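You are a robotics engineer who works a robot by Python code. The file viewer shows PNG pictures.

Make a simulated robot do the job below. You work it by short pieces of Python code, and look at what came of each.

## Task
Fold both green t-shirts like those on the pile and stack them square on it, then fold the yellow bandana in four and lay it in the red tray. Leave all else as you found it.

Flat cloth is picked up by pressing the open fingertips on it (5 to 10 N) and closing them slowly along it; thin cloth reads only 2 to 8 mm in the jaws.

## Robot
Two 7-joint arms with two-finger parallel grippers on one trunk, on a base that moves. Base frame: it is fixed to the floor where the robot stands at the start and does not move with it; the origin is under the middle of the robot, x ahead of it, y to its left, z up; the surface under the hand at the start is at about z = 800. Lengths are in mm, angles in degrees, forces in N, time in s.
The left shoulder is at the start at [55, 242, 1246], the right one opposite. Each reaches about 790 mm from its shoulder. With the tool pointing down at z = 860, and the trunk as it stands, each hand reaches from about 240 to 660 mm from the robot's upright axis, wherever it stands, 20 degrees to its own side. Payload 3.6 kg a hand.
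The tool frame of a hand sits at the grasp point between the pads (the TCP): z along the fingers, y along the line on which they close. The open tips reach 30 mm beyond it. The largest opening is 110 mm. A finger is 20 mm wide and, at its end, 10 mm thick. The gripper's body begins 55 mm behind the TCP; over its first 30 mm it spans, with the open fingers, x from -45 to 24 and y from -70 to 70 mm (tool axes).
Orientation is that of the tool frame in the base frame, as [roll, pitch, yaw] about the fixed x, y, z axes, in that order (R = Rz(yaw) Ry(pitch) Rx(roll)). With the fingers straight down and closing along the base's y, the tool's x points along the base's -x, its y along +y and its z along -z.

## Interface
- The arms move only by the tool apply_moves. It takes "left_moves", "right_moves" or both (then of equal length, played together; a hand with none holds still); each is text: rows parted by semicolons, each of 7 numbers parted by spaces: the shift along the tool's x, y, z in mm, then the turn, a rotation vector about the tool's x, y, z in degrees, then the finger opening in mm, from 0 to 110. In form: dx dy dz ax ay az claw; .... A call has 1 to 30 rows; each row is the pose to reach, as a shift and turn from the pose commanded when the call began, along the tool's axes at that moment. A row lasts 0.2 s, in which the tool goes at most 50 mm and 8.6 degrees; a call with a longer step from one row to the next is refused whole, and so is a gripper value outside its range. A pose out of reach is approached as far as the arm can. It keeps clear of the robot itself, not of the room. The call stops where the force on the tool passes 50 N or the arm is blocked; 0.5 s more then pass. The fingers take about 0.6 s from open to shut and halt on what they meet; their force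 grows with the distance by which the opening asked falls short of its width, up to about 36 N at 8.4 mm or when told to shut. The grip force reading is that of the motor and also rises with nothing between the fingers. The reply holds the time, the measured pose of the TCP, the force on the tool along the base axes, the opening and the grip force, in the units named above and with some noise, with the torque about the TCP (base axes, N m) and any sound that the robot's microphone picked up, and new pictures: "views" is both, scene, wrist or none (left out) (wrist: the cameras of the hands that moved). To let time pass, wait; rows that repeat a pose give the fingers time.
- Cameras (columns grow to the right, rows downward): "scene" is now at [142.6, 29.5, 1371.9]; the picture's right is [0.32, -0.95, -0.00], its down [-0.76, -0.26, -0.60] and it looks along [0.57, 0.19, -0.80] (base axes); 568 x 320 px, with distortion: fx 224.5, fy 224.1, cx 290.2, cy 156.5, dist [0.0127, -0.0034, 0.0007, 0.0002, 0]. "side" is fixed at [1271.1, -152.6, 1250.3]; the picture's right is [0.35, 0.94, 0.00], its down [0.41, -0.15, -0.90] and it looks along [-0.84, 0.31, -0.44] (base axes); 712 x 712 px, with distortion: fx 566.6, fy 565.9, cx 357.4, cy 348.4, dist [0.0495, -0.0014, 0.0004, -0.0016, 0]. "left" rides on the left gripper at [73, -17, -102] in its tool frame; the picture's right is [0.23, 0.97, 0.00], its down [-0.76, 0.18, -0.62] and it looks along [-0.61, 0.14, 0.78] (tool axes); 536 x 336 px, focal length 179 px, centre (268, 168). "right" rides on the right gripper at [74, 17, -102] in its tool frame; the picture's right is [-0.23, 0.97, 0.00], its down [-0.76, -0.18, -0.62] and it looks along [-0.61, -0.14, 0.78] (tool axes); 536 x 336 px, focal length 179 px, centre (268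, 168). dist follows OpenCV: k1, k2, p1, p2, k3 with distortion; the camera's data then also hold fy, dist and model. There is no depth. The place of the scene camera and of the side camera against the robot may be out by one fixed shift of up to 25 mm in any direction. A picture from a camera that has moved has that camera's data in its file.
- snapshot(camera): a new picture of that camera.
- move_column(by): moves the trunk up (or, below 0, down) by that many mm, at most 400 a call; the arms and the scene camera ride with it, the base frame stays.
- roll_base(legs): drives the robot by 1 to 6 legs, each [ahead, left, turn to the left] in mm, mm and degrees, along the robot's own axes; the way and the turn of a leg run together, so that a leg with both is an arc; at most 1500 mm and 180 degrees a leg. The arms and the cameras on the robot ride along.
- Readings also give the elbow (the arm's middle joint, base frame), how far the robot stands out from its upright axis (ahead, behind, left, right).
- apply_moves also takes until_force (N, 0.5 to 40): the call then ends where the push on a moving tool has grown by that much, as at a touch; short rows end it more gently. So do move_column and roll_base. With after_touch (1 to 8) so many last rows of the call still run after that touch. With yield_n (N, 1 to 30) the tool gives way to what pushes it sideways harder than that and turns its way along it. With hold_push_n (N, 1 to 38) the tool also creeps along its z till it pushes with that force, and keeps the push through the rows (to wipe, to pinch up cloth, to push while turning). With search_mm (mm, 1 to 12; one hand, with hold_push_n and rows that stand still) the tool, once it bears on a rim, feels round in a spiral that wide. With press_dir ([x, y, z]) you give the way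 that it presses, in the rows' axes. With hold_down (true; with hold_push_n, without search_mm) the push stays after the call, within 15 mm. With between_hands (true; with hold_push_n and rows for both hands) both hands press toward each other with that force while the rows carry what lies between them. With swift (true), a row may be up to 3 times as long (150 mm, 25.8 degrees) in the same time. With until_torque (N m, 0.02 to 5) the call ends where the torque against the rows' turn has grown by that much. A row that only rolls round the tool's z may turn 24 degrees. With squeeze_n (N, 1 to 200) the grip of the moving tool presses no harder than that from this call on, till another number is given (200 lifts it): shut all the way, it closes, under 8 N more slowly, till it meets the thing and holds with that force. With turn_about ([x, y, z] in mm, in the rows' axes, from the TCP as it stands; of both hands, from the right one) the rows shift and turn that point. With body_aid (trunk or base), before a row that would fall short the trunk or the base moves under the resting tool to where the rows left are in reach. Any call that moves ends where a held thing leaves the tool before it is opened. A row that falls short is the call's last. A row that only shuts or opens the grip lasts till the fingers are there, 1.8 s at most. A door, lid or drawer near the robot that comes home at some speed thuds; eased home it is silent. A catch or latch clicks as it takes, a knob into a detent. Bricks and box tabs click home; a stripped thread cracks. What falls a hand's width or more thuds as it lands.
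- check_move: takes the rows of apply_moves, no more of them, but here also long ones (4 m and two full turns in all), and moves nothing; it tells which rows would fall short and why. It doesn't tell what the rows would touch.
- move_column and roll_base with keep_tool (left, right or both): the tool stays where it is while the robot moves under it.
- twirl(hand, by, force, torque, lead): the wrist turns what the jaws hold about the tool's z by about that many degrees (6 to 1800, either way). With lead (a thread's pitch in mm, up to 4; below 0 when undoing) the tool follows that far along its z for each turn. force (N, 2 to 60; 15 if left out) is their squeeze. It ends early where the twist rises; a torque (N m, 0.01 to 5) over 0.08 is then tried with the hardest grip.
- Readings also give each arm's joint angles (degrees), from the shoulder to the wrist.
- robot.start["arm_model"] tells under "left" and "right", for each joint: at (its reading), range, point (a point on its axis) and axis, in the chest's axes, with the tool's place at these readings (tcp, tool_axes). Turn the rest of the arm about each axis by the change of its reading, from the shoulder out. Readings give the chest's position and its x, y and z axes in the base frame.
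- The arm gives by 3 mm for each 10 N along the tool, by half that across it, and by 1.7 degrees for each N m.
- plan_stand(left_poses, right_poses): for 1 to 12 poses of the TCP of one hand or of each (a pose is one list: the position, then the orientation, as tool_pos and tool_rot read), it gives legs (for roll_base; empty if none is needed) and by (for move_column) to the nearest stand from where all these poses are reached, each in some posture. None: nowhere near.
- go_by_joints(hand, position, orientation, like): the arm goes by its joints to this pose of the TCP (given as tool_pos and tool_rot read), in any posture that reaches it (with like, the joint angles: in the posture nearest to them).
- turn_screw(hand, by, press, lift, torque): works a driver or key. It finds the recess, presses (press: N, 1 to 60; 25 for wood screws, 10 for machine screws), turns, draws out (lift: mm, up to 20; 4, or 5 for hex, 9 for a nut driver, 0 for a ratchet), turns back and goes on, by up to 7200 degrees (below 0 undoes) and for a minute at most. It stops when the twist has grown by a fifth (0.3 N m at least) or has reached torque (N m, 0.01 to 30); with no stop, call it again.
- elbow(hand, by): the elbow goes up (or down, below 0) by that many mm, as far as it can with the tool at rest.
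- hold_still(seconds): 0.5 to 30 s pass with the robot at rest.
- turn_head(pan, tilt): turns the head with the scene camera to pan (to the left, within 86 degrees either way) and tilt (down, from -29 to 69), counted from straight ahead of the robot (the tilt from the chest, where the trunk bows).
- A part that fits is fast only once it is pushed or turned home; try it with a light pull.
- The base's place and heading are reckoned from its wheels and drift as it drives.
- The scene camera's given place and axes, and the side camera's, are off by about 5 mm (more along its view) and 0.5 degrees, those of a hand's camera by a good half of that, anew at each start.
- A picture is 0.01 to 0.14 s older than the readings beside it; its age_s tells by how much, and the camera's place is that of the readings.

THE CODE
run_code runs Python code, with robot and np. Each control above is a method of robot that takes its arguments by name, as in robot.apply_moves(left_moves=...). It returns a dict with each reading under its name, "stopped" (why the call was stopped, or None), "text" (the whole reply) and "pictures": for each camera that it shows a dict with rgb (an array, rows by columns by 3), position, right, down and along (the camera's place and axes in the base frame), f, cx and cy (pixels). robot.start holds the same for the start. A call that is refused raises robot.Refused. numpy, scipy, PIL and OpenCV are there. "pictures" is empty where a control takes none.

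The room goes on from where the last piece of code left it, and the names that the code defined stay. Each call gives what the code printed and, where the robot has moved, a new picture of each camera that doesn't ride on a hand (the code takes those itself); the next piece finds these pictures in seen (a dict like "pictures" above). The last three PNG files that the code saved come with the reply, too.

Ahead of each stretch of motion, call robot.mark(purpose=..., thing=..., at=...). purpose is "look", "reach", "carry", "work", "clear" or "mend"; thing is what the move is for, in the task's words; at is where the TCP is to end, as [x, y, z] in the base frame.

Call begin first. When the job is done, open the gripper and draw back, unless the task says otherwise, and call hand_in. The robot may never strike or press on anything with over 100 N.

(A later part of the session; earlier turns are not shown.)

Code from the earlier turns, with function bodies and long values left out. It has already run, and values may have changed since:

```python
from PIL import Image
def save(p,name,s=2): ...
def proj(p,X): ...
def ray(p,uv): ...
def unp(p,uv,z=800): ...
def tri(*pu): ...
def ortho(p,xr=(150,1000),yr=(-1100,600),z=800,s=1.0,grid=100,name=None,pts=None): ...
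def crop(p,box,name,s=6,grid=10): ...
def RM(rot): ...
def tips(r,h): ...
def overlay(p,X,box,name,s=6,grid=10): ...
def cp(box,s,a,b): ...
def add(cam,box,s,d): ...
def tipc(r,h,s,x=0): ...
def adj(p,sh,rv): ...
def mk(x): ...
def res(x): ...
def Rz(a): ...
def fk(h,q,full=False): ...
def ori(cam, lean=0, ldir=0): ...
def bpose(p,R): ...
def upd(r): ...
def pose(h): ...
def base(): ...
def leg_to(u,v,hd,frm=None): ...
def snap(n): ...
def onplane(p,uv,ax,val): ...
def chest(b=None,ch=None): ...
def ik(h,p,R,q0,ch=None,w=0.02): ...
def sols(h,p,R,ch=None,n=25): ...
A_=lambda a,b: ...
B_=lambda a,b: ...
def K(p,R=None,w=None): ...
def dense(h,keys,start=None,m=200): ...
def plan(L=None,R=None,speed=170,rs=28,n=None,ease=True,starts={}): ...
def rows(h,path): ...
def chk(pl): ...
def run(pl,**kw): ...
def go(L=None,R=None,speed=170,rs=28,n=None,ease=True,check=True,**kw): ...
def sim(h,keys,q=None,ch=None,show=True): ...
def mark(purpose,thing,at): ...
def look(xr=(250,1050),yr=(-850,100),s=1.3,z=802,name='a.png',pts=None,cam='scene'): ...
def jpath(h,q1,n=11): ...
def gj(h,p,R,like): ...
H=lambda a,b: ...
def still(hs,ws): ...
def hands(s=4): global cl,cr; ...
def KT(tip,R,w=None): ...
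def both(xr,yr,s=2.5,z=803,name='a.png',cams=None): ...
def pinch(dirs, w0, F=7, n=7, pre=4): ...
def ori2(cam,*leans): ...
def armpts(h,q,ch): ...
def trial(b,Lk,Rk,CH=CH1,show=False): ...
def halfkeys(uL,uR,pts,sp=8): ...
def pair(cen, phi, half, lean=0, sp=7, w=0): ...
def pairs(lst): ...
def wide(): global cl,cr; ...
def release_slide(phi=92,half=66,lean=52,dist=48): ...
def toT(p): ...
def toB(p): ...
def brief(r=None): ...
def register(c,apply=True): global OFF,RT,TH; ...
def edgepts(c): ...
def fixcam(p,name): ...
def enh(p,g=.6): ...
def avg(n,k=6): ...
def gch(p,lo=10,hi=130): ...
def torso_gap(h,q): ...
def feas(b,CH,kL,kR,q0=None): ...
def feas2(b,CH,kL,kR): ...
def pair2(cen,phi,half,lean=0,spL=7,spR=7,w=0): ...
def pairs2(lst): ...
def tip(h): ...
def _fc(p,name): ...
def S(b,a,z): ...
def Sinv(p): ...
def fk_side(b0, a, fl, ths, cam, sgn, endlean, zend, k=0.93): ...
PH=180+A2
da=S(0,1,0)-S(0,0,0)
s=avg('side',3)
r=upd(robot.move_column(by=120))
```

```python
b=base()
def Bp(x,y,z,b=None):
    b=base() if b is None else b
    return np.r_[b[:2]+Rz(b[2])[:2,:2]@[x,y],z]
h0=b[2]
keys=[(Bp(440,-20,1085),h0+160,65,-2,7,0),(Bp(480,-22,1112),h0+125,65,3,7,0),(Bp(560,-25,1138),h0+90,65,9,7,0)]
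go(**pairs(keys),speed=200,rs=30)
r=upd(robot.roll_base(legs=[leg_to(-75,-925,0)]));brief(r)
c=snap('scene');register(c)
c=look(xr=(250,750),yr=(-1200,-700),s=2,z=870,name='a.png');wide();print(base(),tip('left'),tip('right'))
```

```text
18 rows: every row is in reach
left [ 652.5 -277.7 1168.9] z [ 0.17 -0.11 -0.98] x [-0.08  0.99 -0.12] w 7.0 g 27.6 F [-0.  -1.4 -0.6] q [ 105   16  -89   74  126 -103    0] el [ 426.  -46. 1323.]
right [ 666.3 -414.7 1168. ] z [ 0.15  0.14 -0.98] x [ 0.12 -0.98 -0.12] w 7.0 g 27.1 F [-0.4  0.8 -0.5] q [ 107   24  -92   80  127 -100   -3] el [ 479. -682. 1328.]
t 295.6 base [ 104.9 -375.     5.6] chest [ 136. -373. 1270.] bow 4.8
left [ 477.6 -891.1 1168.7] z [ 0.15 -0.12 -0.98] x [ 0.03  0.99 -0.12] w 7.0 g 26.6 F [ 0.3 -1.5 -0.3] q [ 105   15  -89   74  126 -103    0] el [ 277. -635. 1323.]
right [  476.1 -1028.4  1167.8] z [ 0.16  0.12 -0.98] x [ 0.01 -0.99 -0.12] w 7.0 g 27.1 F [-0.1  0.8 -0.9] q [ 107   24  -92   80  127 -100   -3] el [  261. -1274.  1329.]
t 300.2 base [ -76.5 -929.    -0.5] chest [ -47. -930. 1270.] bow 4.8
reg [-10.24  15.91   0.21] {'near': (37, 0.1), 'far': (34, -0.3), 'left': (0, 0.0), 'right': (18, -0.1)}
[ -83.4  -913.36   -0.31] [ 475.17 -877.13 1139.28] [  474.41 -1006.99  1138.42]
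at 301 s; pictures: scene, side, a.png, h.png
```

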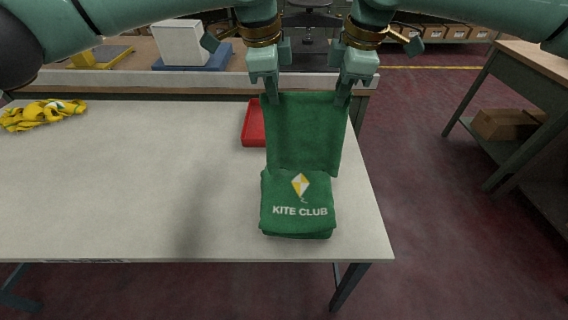

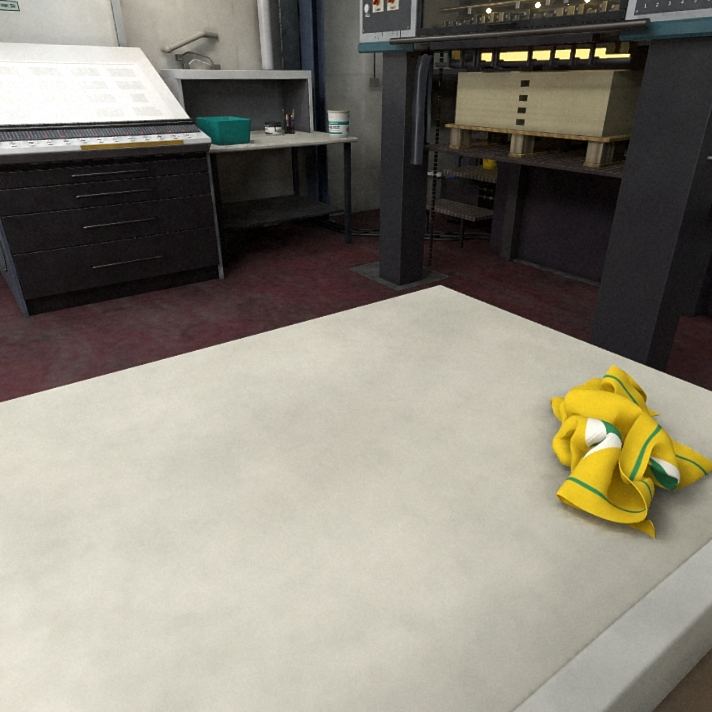

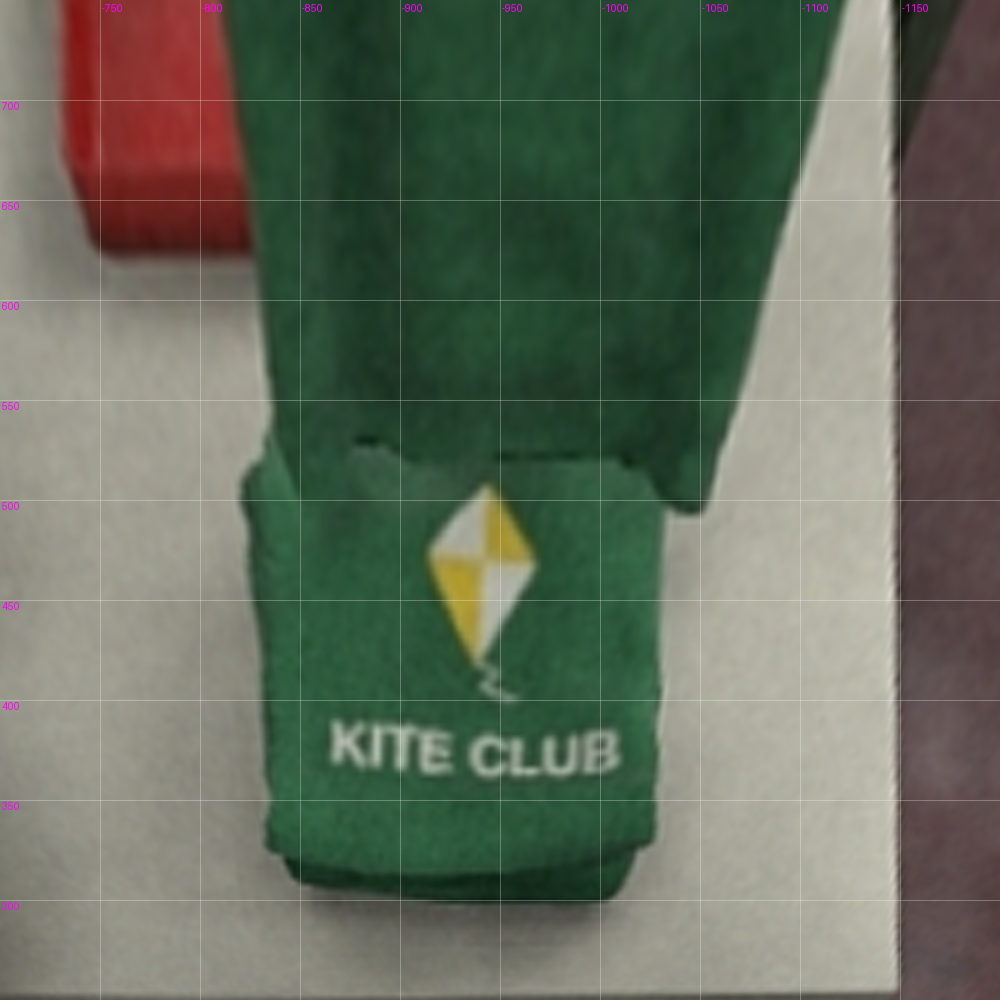

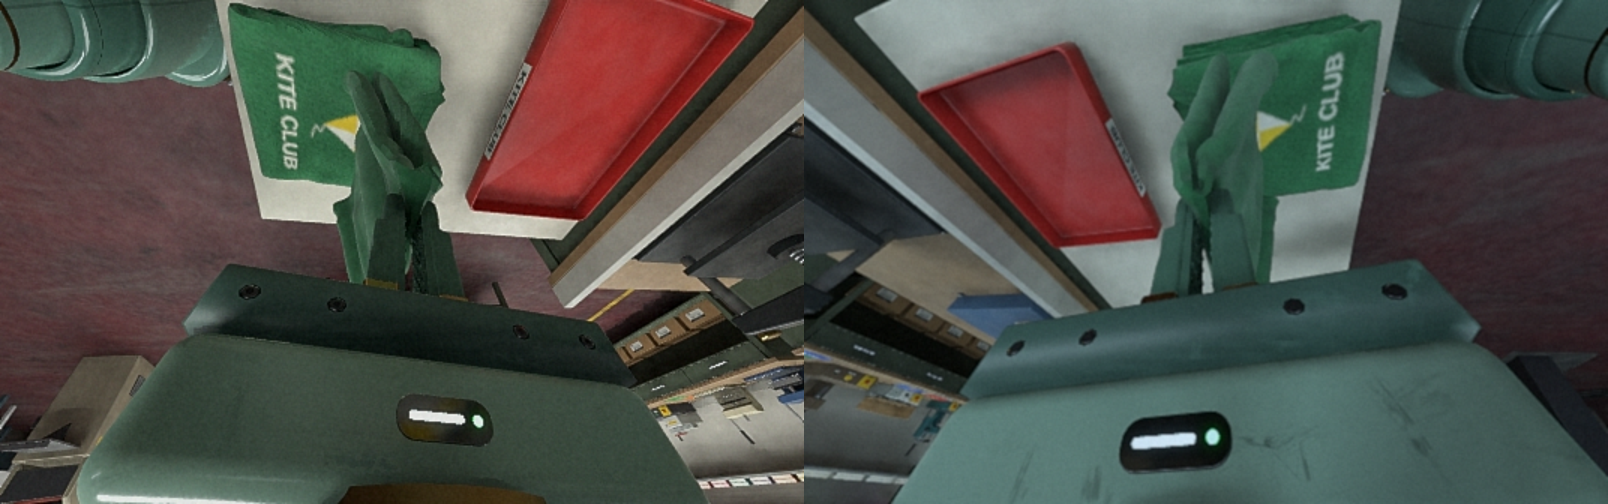

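```python
cl=avg('left',4);cr=avg('right',4);c=avg('scene',4)
both([(260,660),(260,660)],[(-1100,-770),(-1100,-770)],s=2,z=872,name='b.png')
crop(c,(245,80,365,250),'a.png',s=7)
I=Image.new('RGB',(1500,750));
crop(cl,(140,0,320,150),'t1.png',s=4);crop(cr,(230,0,410,150),'t2.png',s=4)
I=Image.new('RGB',(1440,600));I.paste(Image.open('t1.png'),(0,0));I.paste(Image.open('t2.png'),(720,0));I.save('h.png')
import os;os.remove('t1.png');os.remove('t2.png')
Image.open('b.png').save('b.png');Image.open('a.png').save('a.png');I.save('h.png')
```

```text
at 301 s; pictures: b.png, a.png, h.png
```

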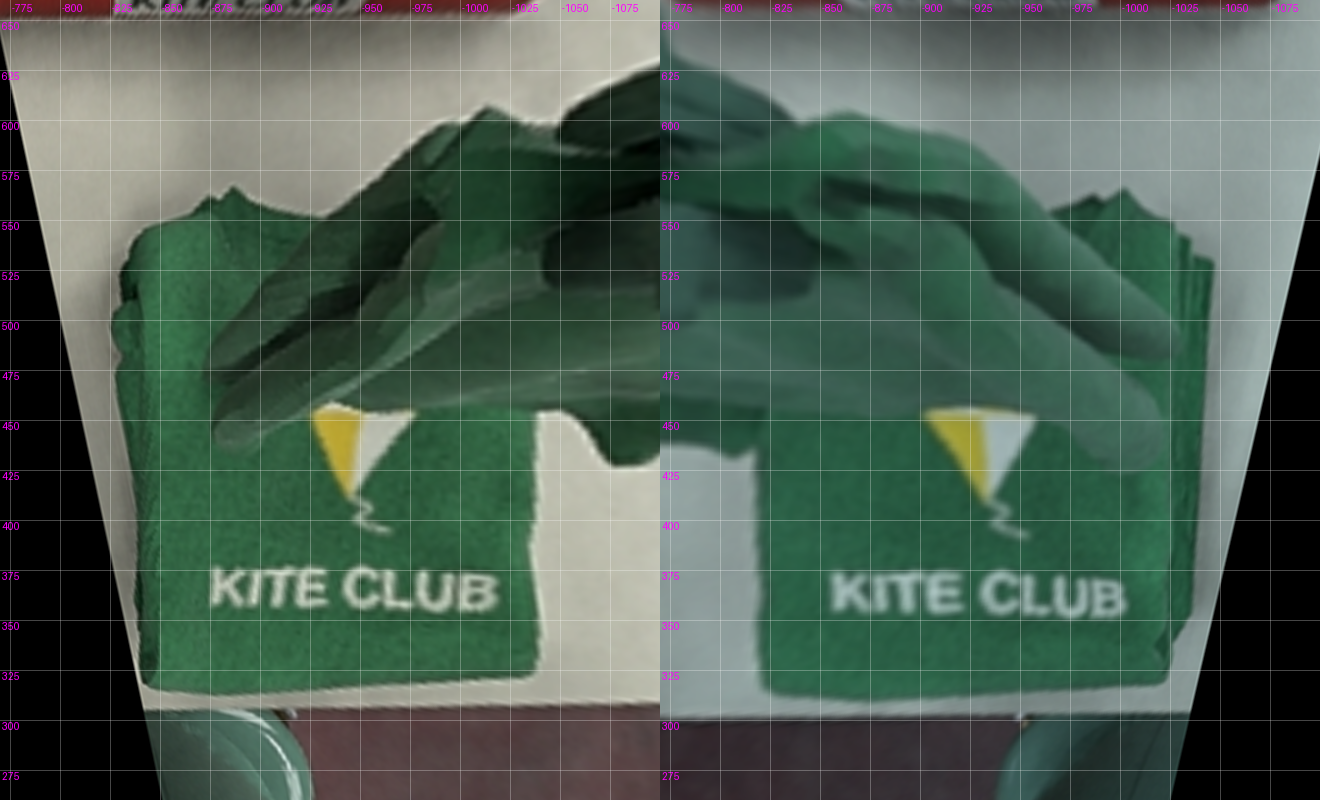

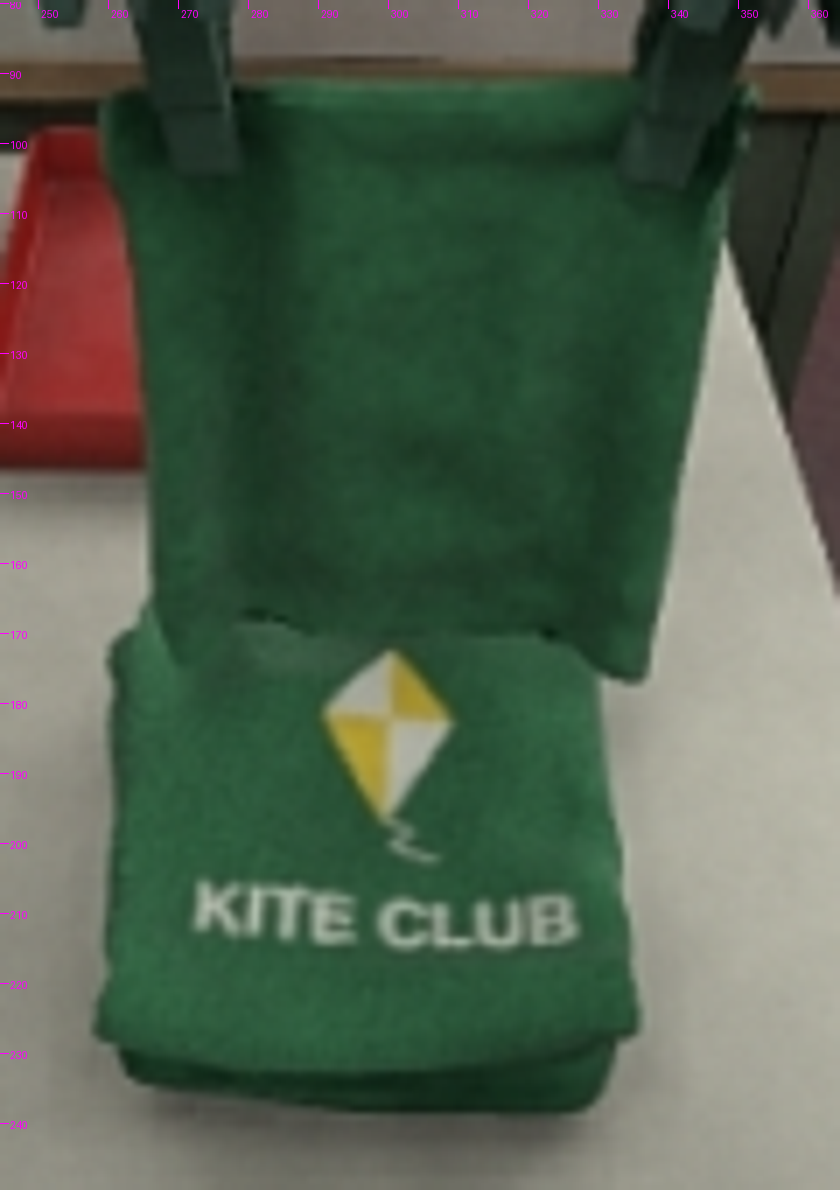

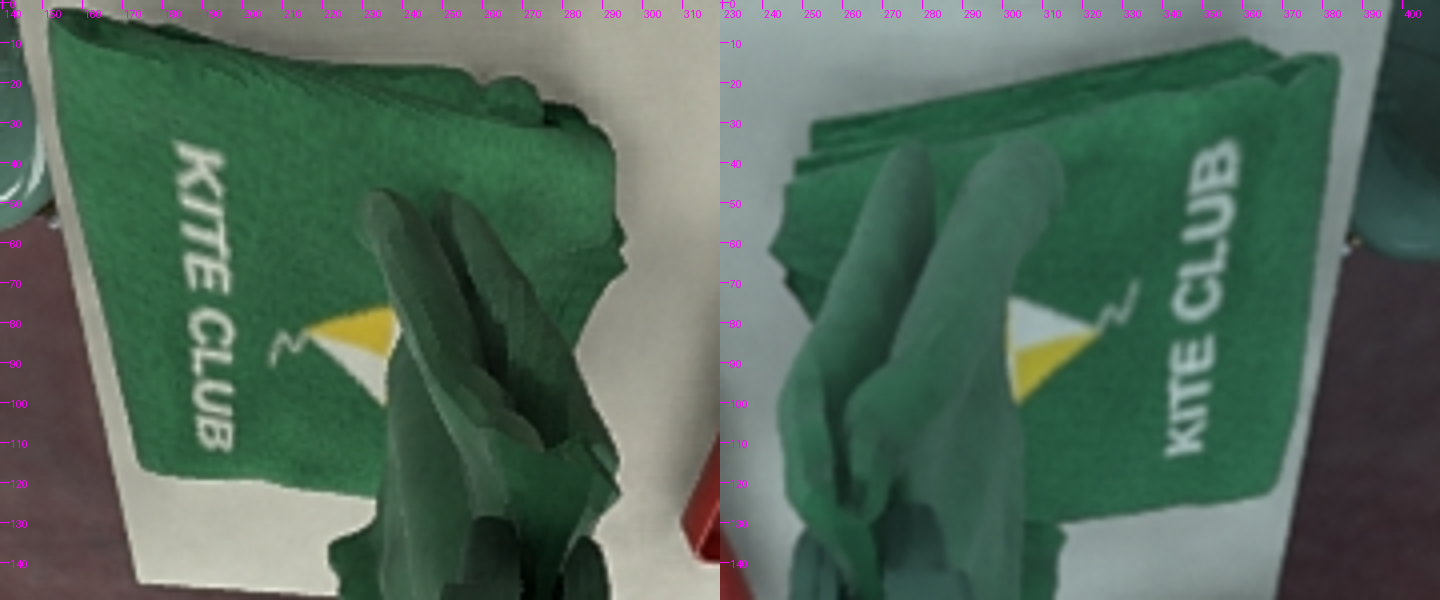

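```python
def L_(x,y): return (cl,(140+x/4-.5,y/4-.5))
def R_(x,y): return (cr,(230+(x-720)/4-.5,y/4-.5))
def C_(x,y): return (c,(245+x/7-.5,80+y/7-.5))
print('kite tip',tri(L_(303,331),R_(1099,332),C_(383,822)),tri(L_(303,331),R_(1099,332)))
print('K',tri(L_(175,143),R_(1170,457),C_(196,933)))
print('B',tri(L_(198,445),R_(1240,145),C_(573,945)))
print('near-left',tri(L_(52,25),R_(1272,490),C_(96,1035)))
print('near-right',tri(L_(140,470),R_(1338,60),C_(638,1032)))
print('hem low left',tri(L_(375,192),C_(185,668)))
print('hem low right',tri(R_(1020,143),C_(630,682)))
both([(260,660),(260,660)],[(-1100,-770),(-1100,-770)],s=2,z=886,name='b.png')
```

```text
kite tip (array([ 410.2, -938.1,  883.1]), array([2. , 0.4, 1.8])) (array([ 410.8, -938.9,  885.9]), array([0.4, 0.4]))
K (array([ 364.9, -867.8,  885.1]), array([6.4, 9.9, 5.6]))
B (array([  355.7, -1005.1,   887.3]), array([3.1, 1.1, 2.3]))
near-left (array([ 320. , -838.8,  889. ]), array([5.3, 2.2, 4.2]))
near-right (array([  323.8, -1024.9,   885.5]), array([3.9, 1.1, 3.1]))
hem low left (array([ 440.5, -861.8,  937.2]), array([0.8, 0.8]))
hem low right (array([  441.1, -1030.9,   929. ]), array([1.1, 1.1]))
at 301 s; pictures: b.png
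```

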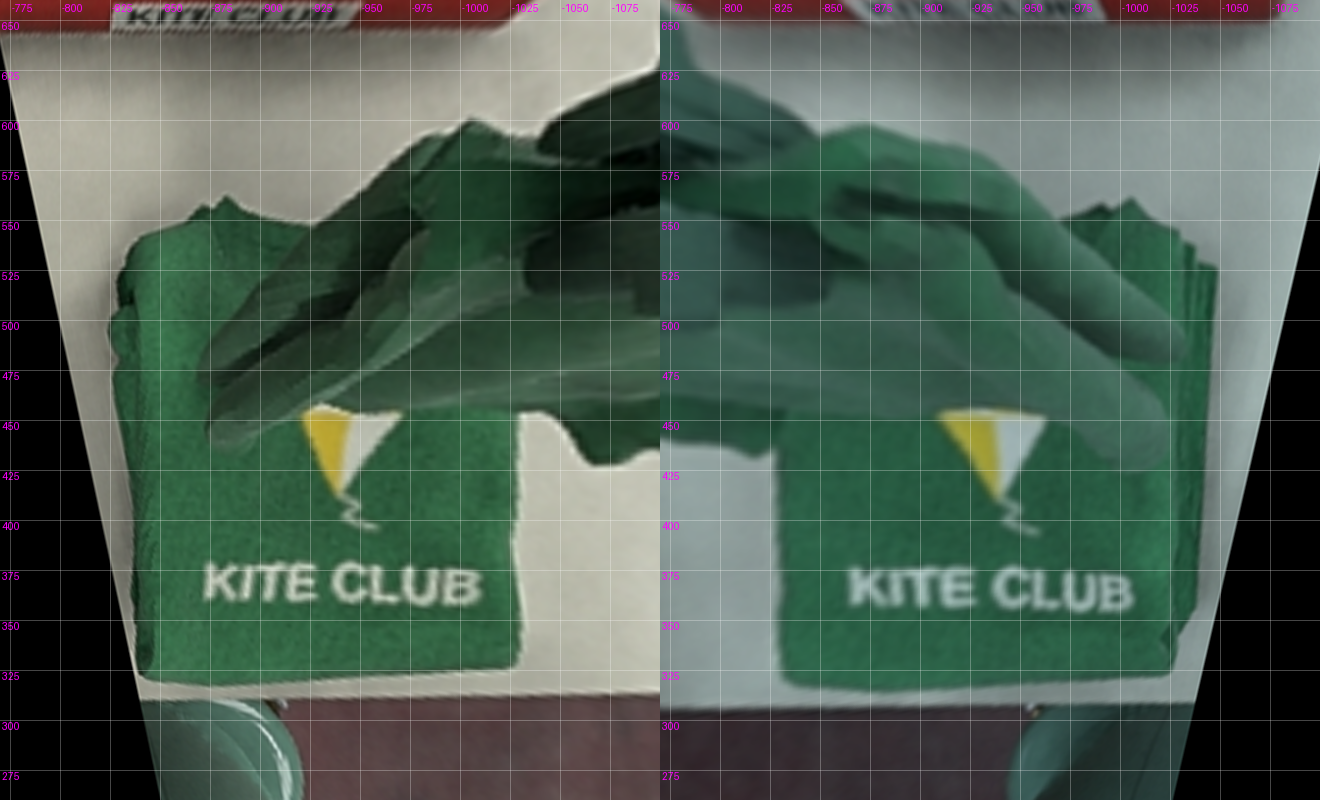

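```python
VP=-931
pts=[(560,1130,14),(586,1108,17),(576,1092,18),(548,1066,21),(503,1026,27)]
go(**pairs([([u,VP,z],90.5,65,l,7,0) for u,z,l in pts]),speed=120)
cl=avg('left',2);cr=avg('right',2)
both([(260,660),(260,660)],[(-1100,-770),(-1100,-770)],s=2,z=890,name='b.png');wide()
```

```text
12 rows: every row is in reach
left [ 488.3 -863.5 1052.8] z [ 0.45 -0.12 -0.88] x [ 0.04  0.99 -0.11] w 7.0 g 26.3 F [ 0.1 -1.4 -0.3] q [ 93  21 -96  89  87 -80   6] el [ 267. -587. 1257.]
right [  490.  -1001.5  1053. ] z [ 0.45  0.13 -0.89] x [ 0.06 -0.99 -0.11] w 7.0 g 26.9 F [-0.4  0.9  0. ] q [ 94  26 -98  91  88 -76   1] el [  256. -1271.  1263.]
t 304.9 base [ -83.4 -913.4   -0.3] chest [ -54. -915. 1270.] bow 4.8
at 305 s; pictures: scene, side, b.png, h.png
```

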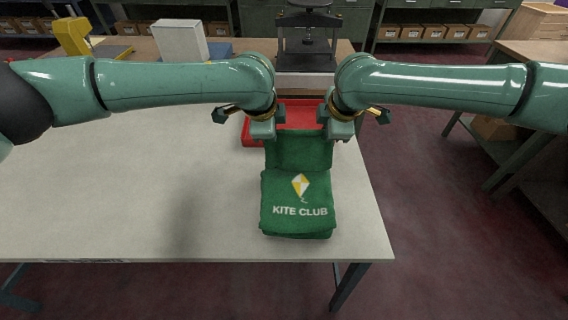

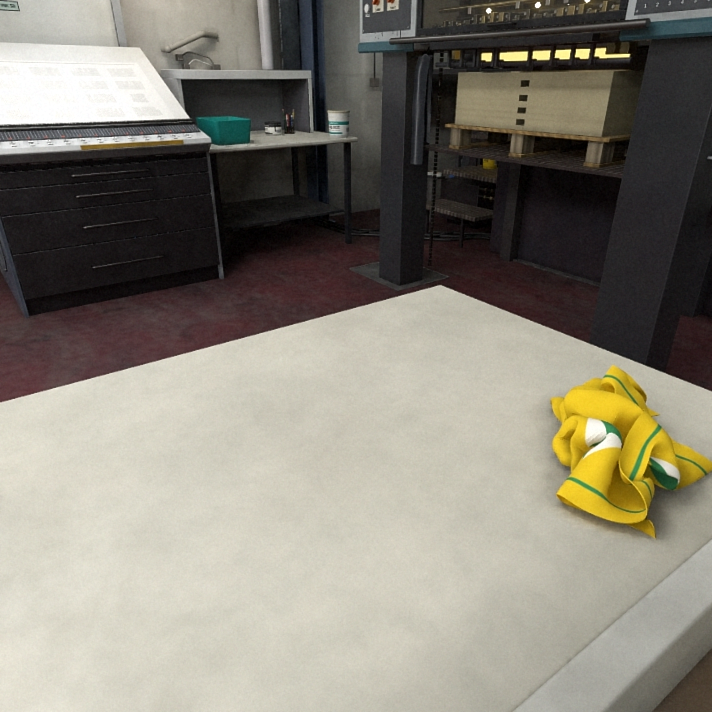

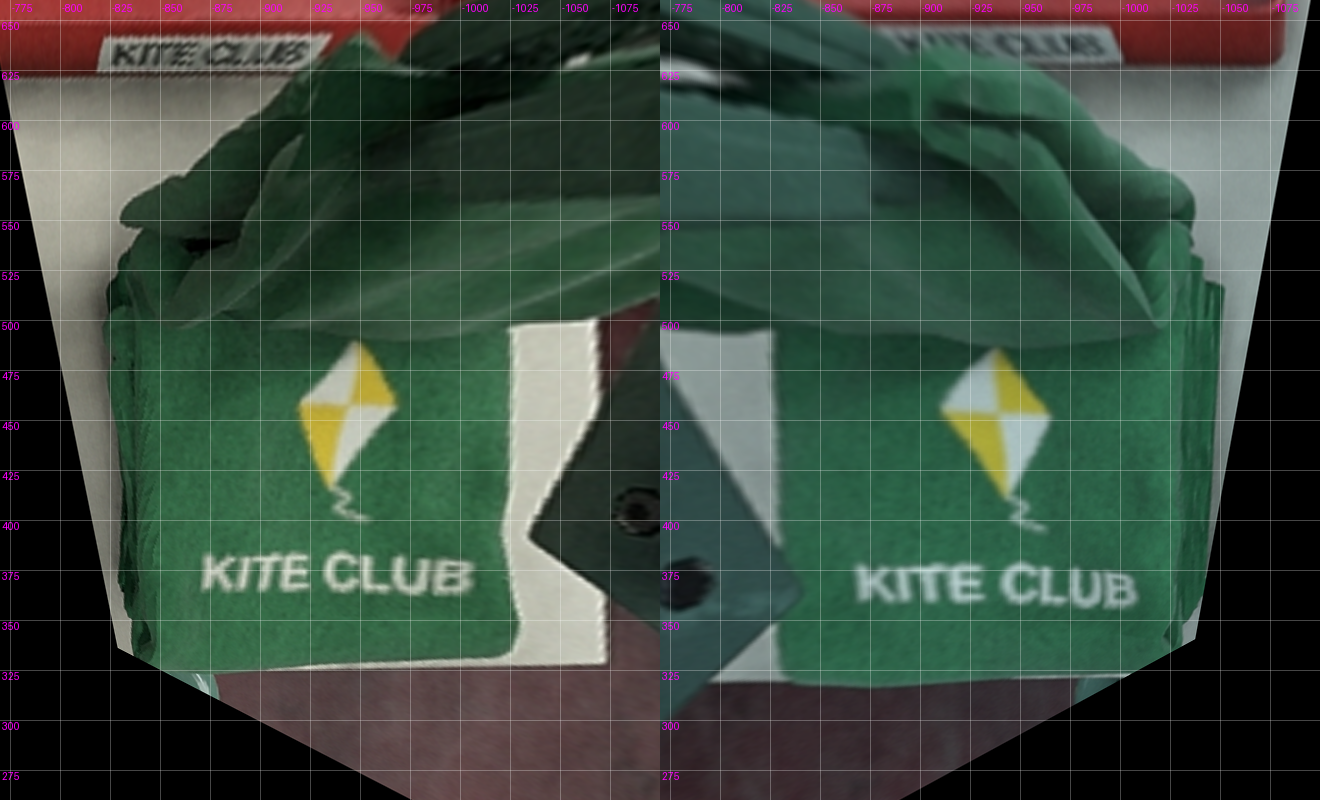

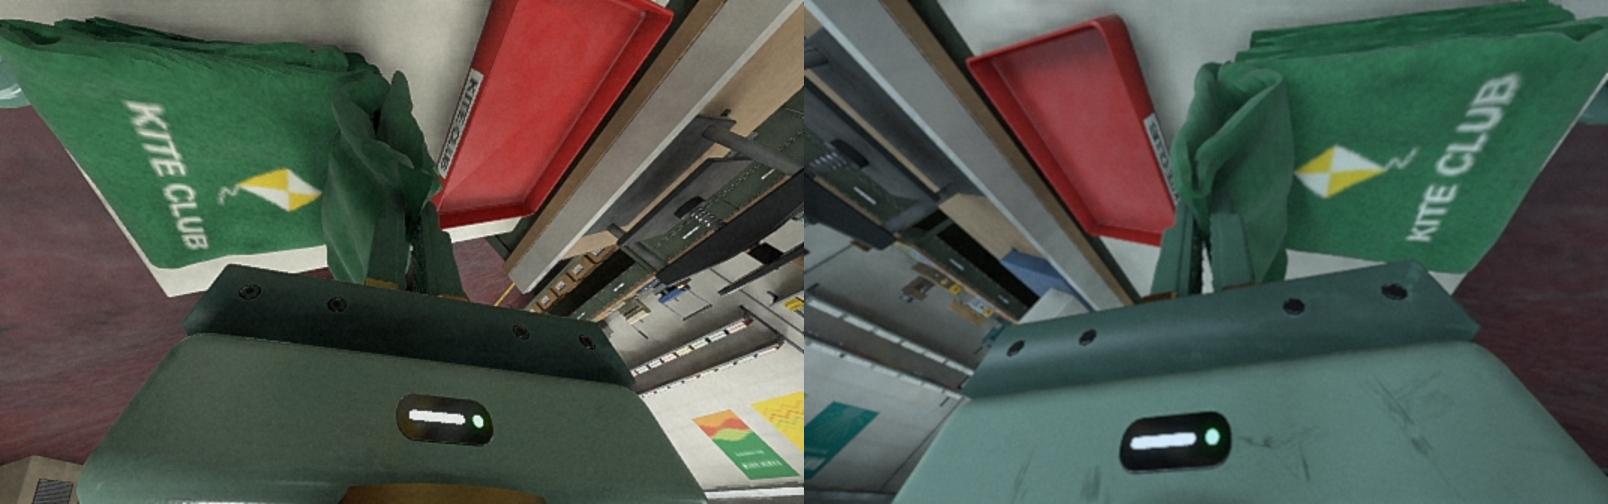

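```python
pts=[(448,978,35),(402,935,43),(378,914,47),(363,905,52)]
go(**pairs([([u,VP,z],90.5,65,l,7,0) for u,z,l in pts]),speed=120)
cl=avg('left',2);cr=avg('right',2)
both([(260,660),(260,660)],[(-1100,-770),(-1100,-770)],s=2,z=900,name='b.png');wide()
c=look(xr=(250,750),yr=(-1200,-700),s=2,z=905,name='a.png')
```

```text
10 rows: every row is in reach
left [ 338.6 -861.8  922.7] z [ 0.78 -0.12 -0.61] x [ 0.09  0.99 -0.08] w 6.8 g 26.4 F [ 0.6 -0.4 -0.2] q [  70   24 -112  118   32 -102   52] el [ 229. -569. 1134.]
right [ 340.1 -999.7  922.8] z [ 0.78  0.13 -0.61] x [ 0.11 -0.99 -0.08] w 7.0 g 26.4 F [-0.5 -0.6  1.2] q [  69   31 -112  121   27  -96   47] el [  212. -1296.  1135.]
t 307.5 base [ -83.4 -913.4   -0.3] chest [ -54. -915. 1269.] bow 4.8
at 311 s; pictures: scene, side, b.png, h.png, a.png
```

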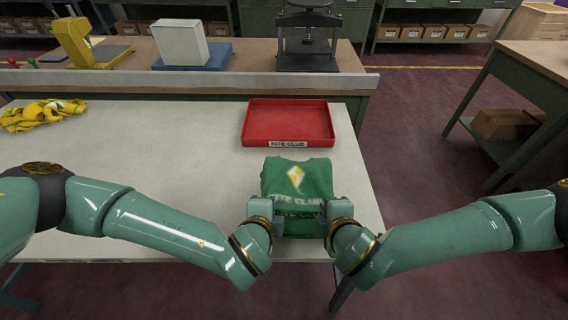

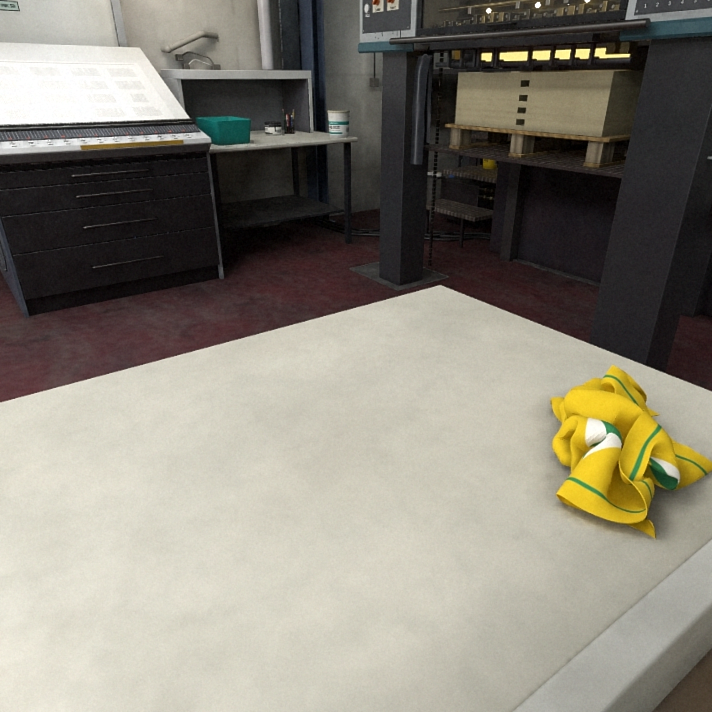

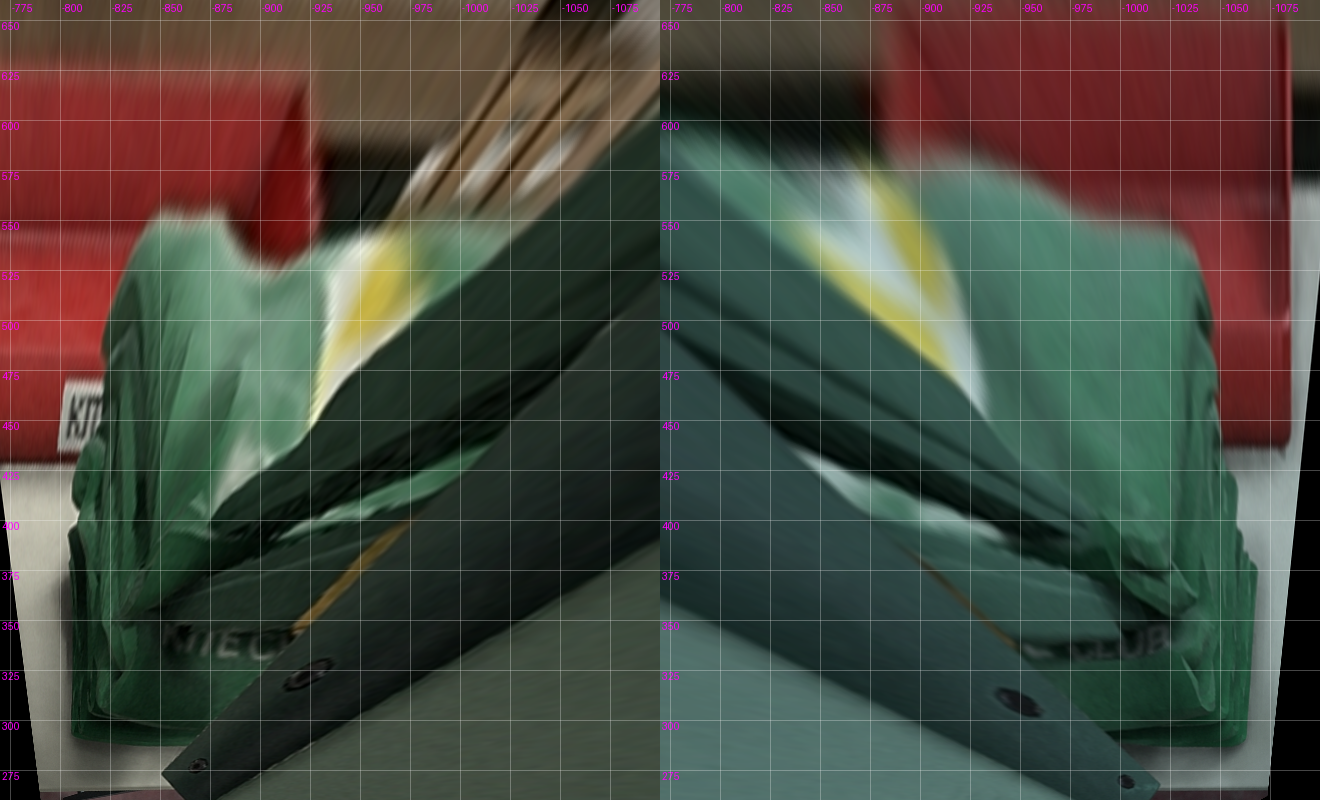

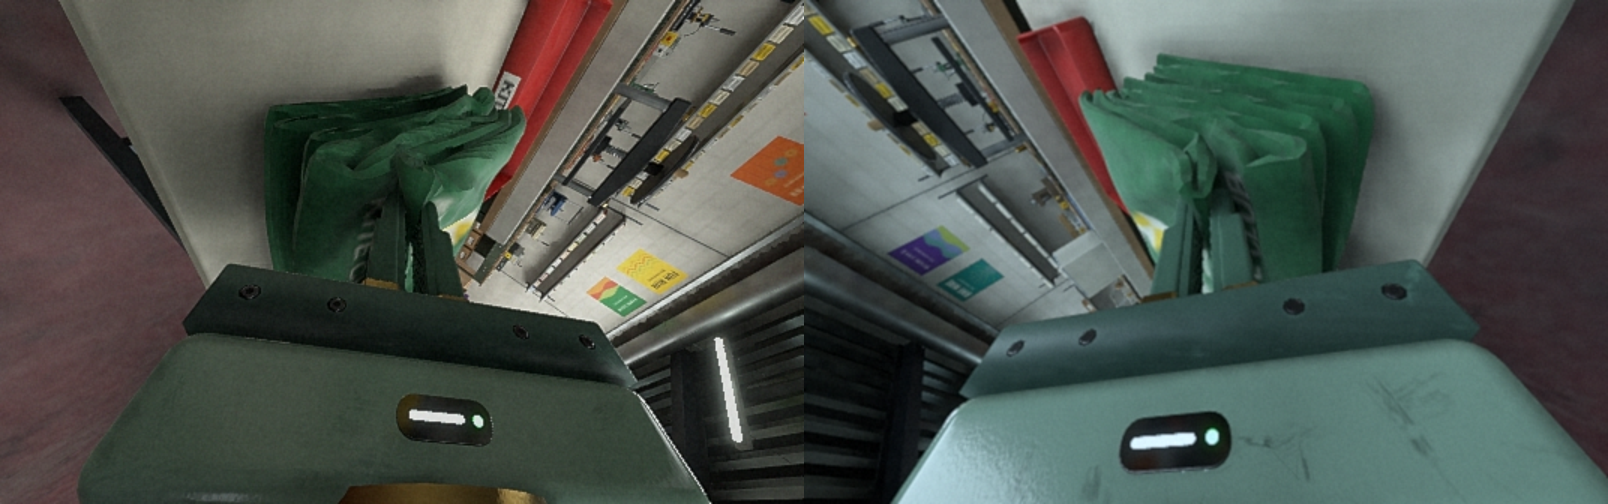

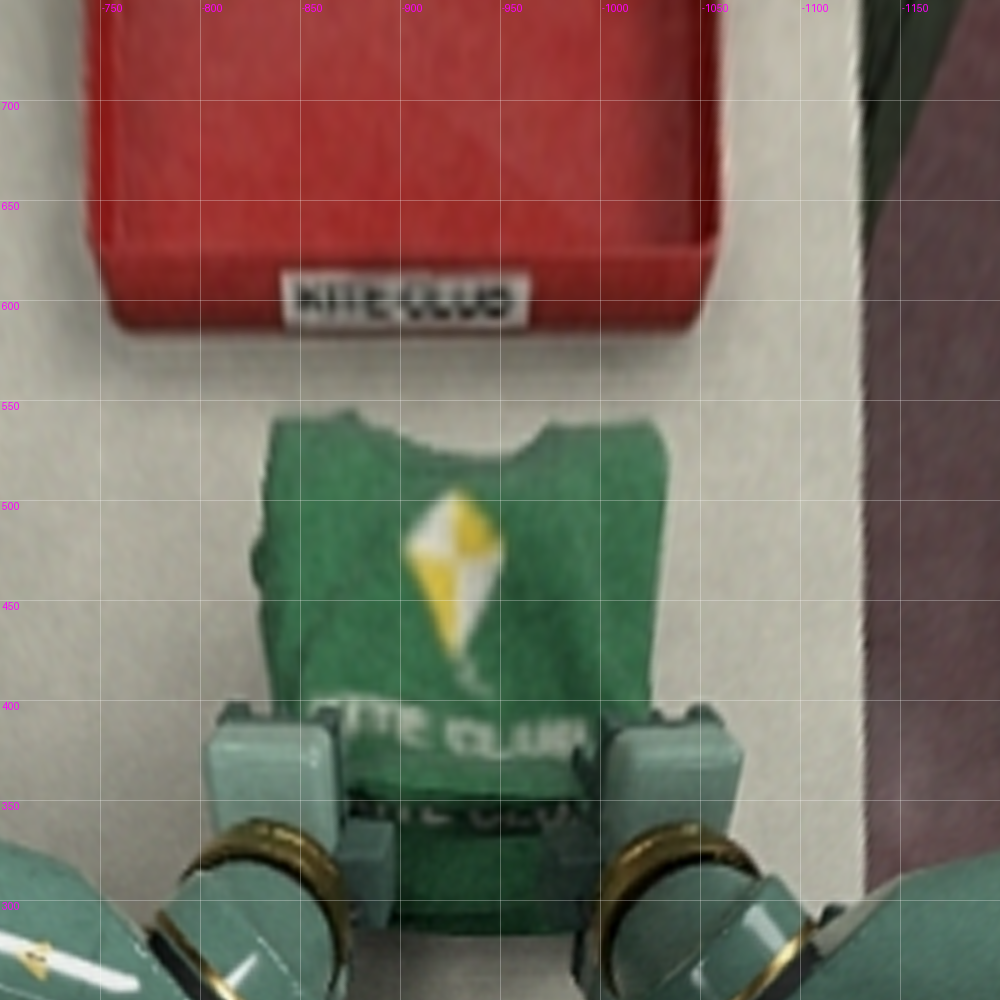

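```python
mark('clear','folded second t-shirt: let go on the pile',[380,-910,1050])
pl,st=release_slide(phi=90.5)
p2=plan(**pairs([([308,VP,950],90.5,80,42,7,40),([322,VP,1000],90,120,25,4,50),([370,VP+15,1020],90,170,10,0,60)]),starts=st,speed=170)
pl={h:pl[h]+p2[h] for h in pl}
if chk(pl): run(pl)
c=avg('scene',4);ortho(c,xr=(250,750),yr=(-1200,-700),s=2,z=905,name='a.png',grid=50);crop(c,(235,130,365,260),'b.png',s=7);wide()
```

```text
15 rows: every row is in reach
left [ 365.  -746.3 1050.9] z [ 0.18  0.   -0.98] x [0. 1. 0.] w 58.9 g 0.1 F [-0.1 -0.1 -0.3] q [  89   43  -89  115  108 -104   14] el [ 213. -482. 1245.]
right [  365.  -1085.8  1049.4] z [ 0.17 -0.   -0.99] x [-0. -1.  0.] w 58.9 g 0.0 F [ 0.3 -0.6 -0.3] q [  92   43  -93  114  108 -101   13] el [  212. -1348.  1256.]
t 315.3 base [ -83.5 -913.3   -0.3] chest [ -54. -915. 1270.] bow 4.8
at 315 s; pictures: scene, side, a.png, b.png, h.png
```

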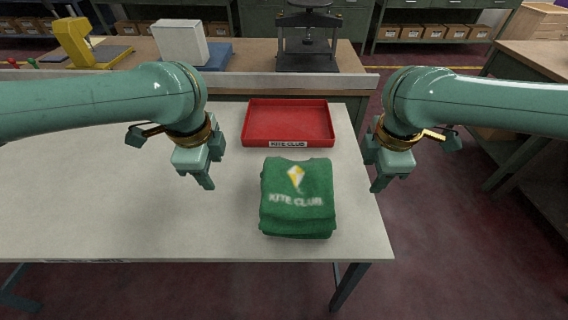

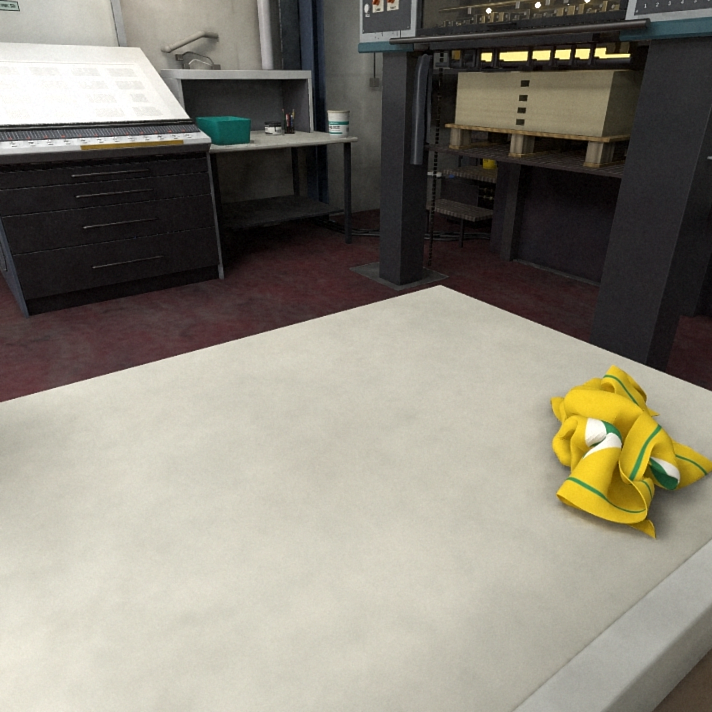

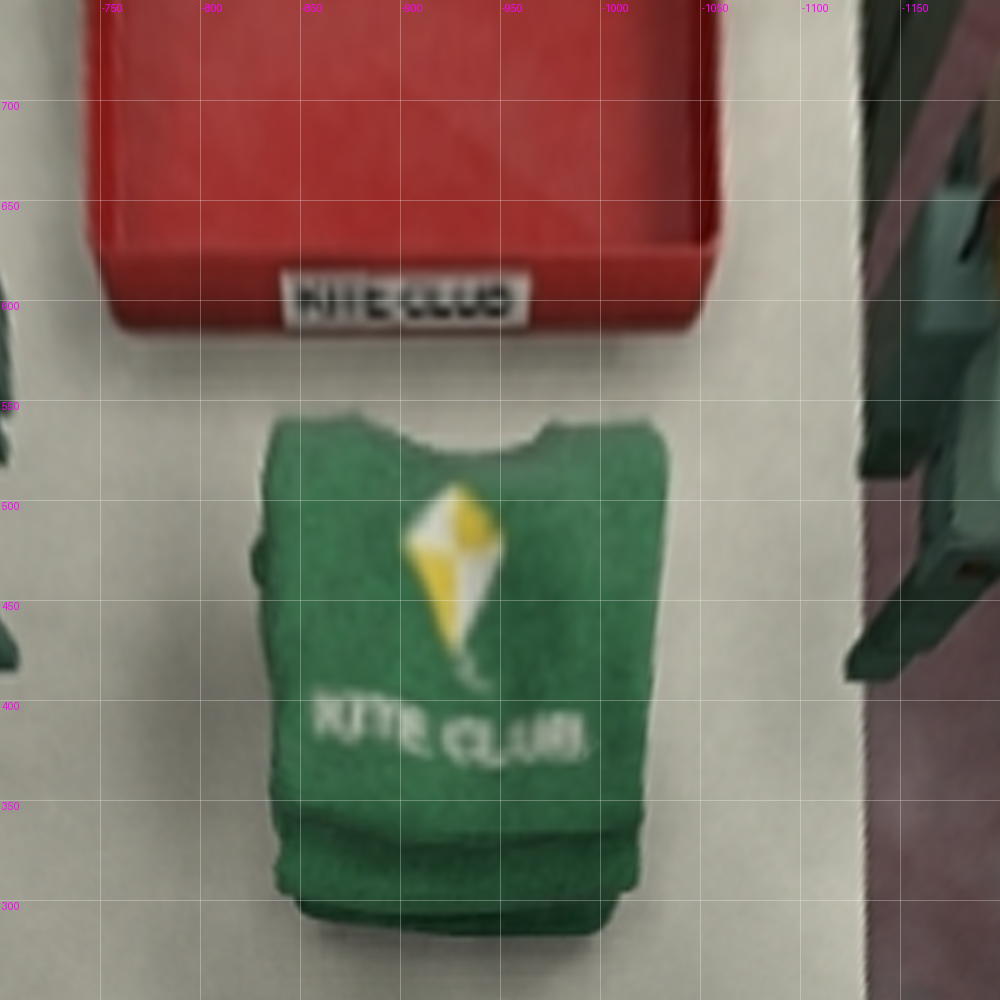

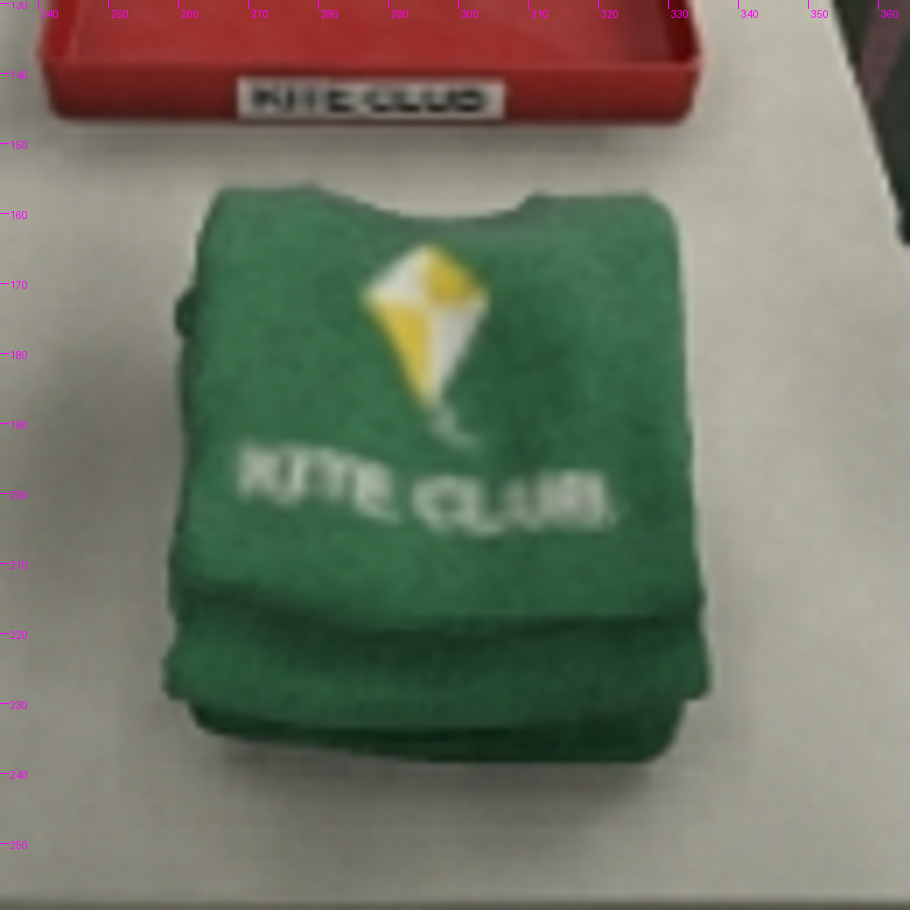

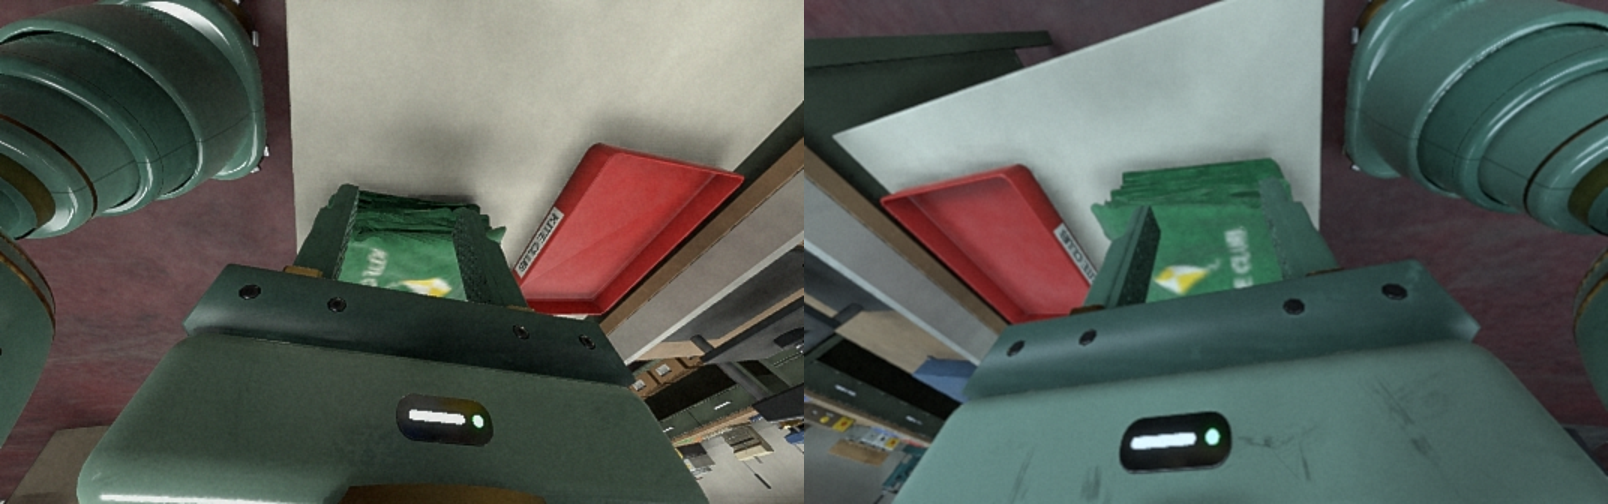

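```python
cl=avg('left',4);cr=avg('right',4)
crop(cl,(200,100,360,210),'a.png',s=8);crop(cr,(180,90,360,210),'b.png',s=7)
```

```text
at 315 s; pictures: a.png, b.png
```

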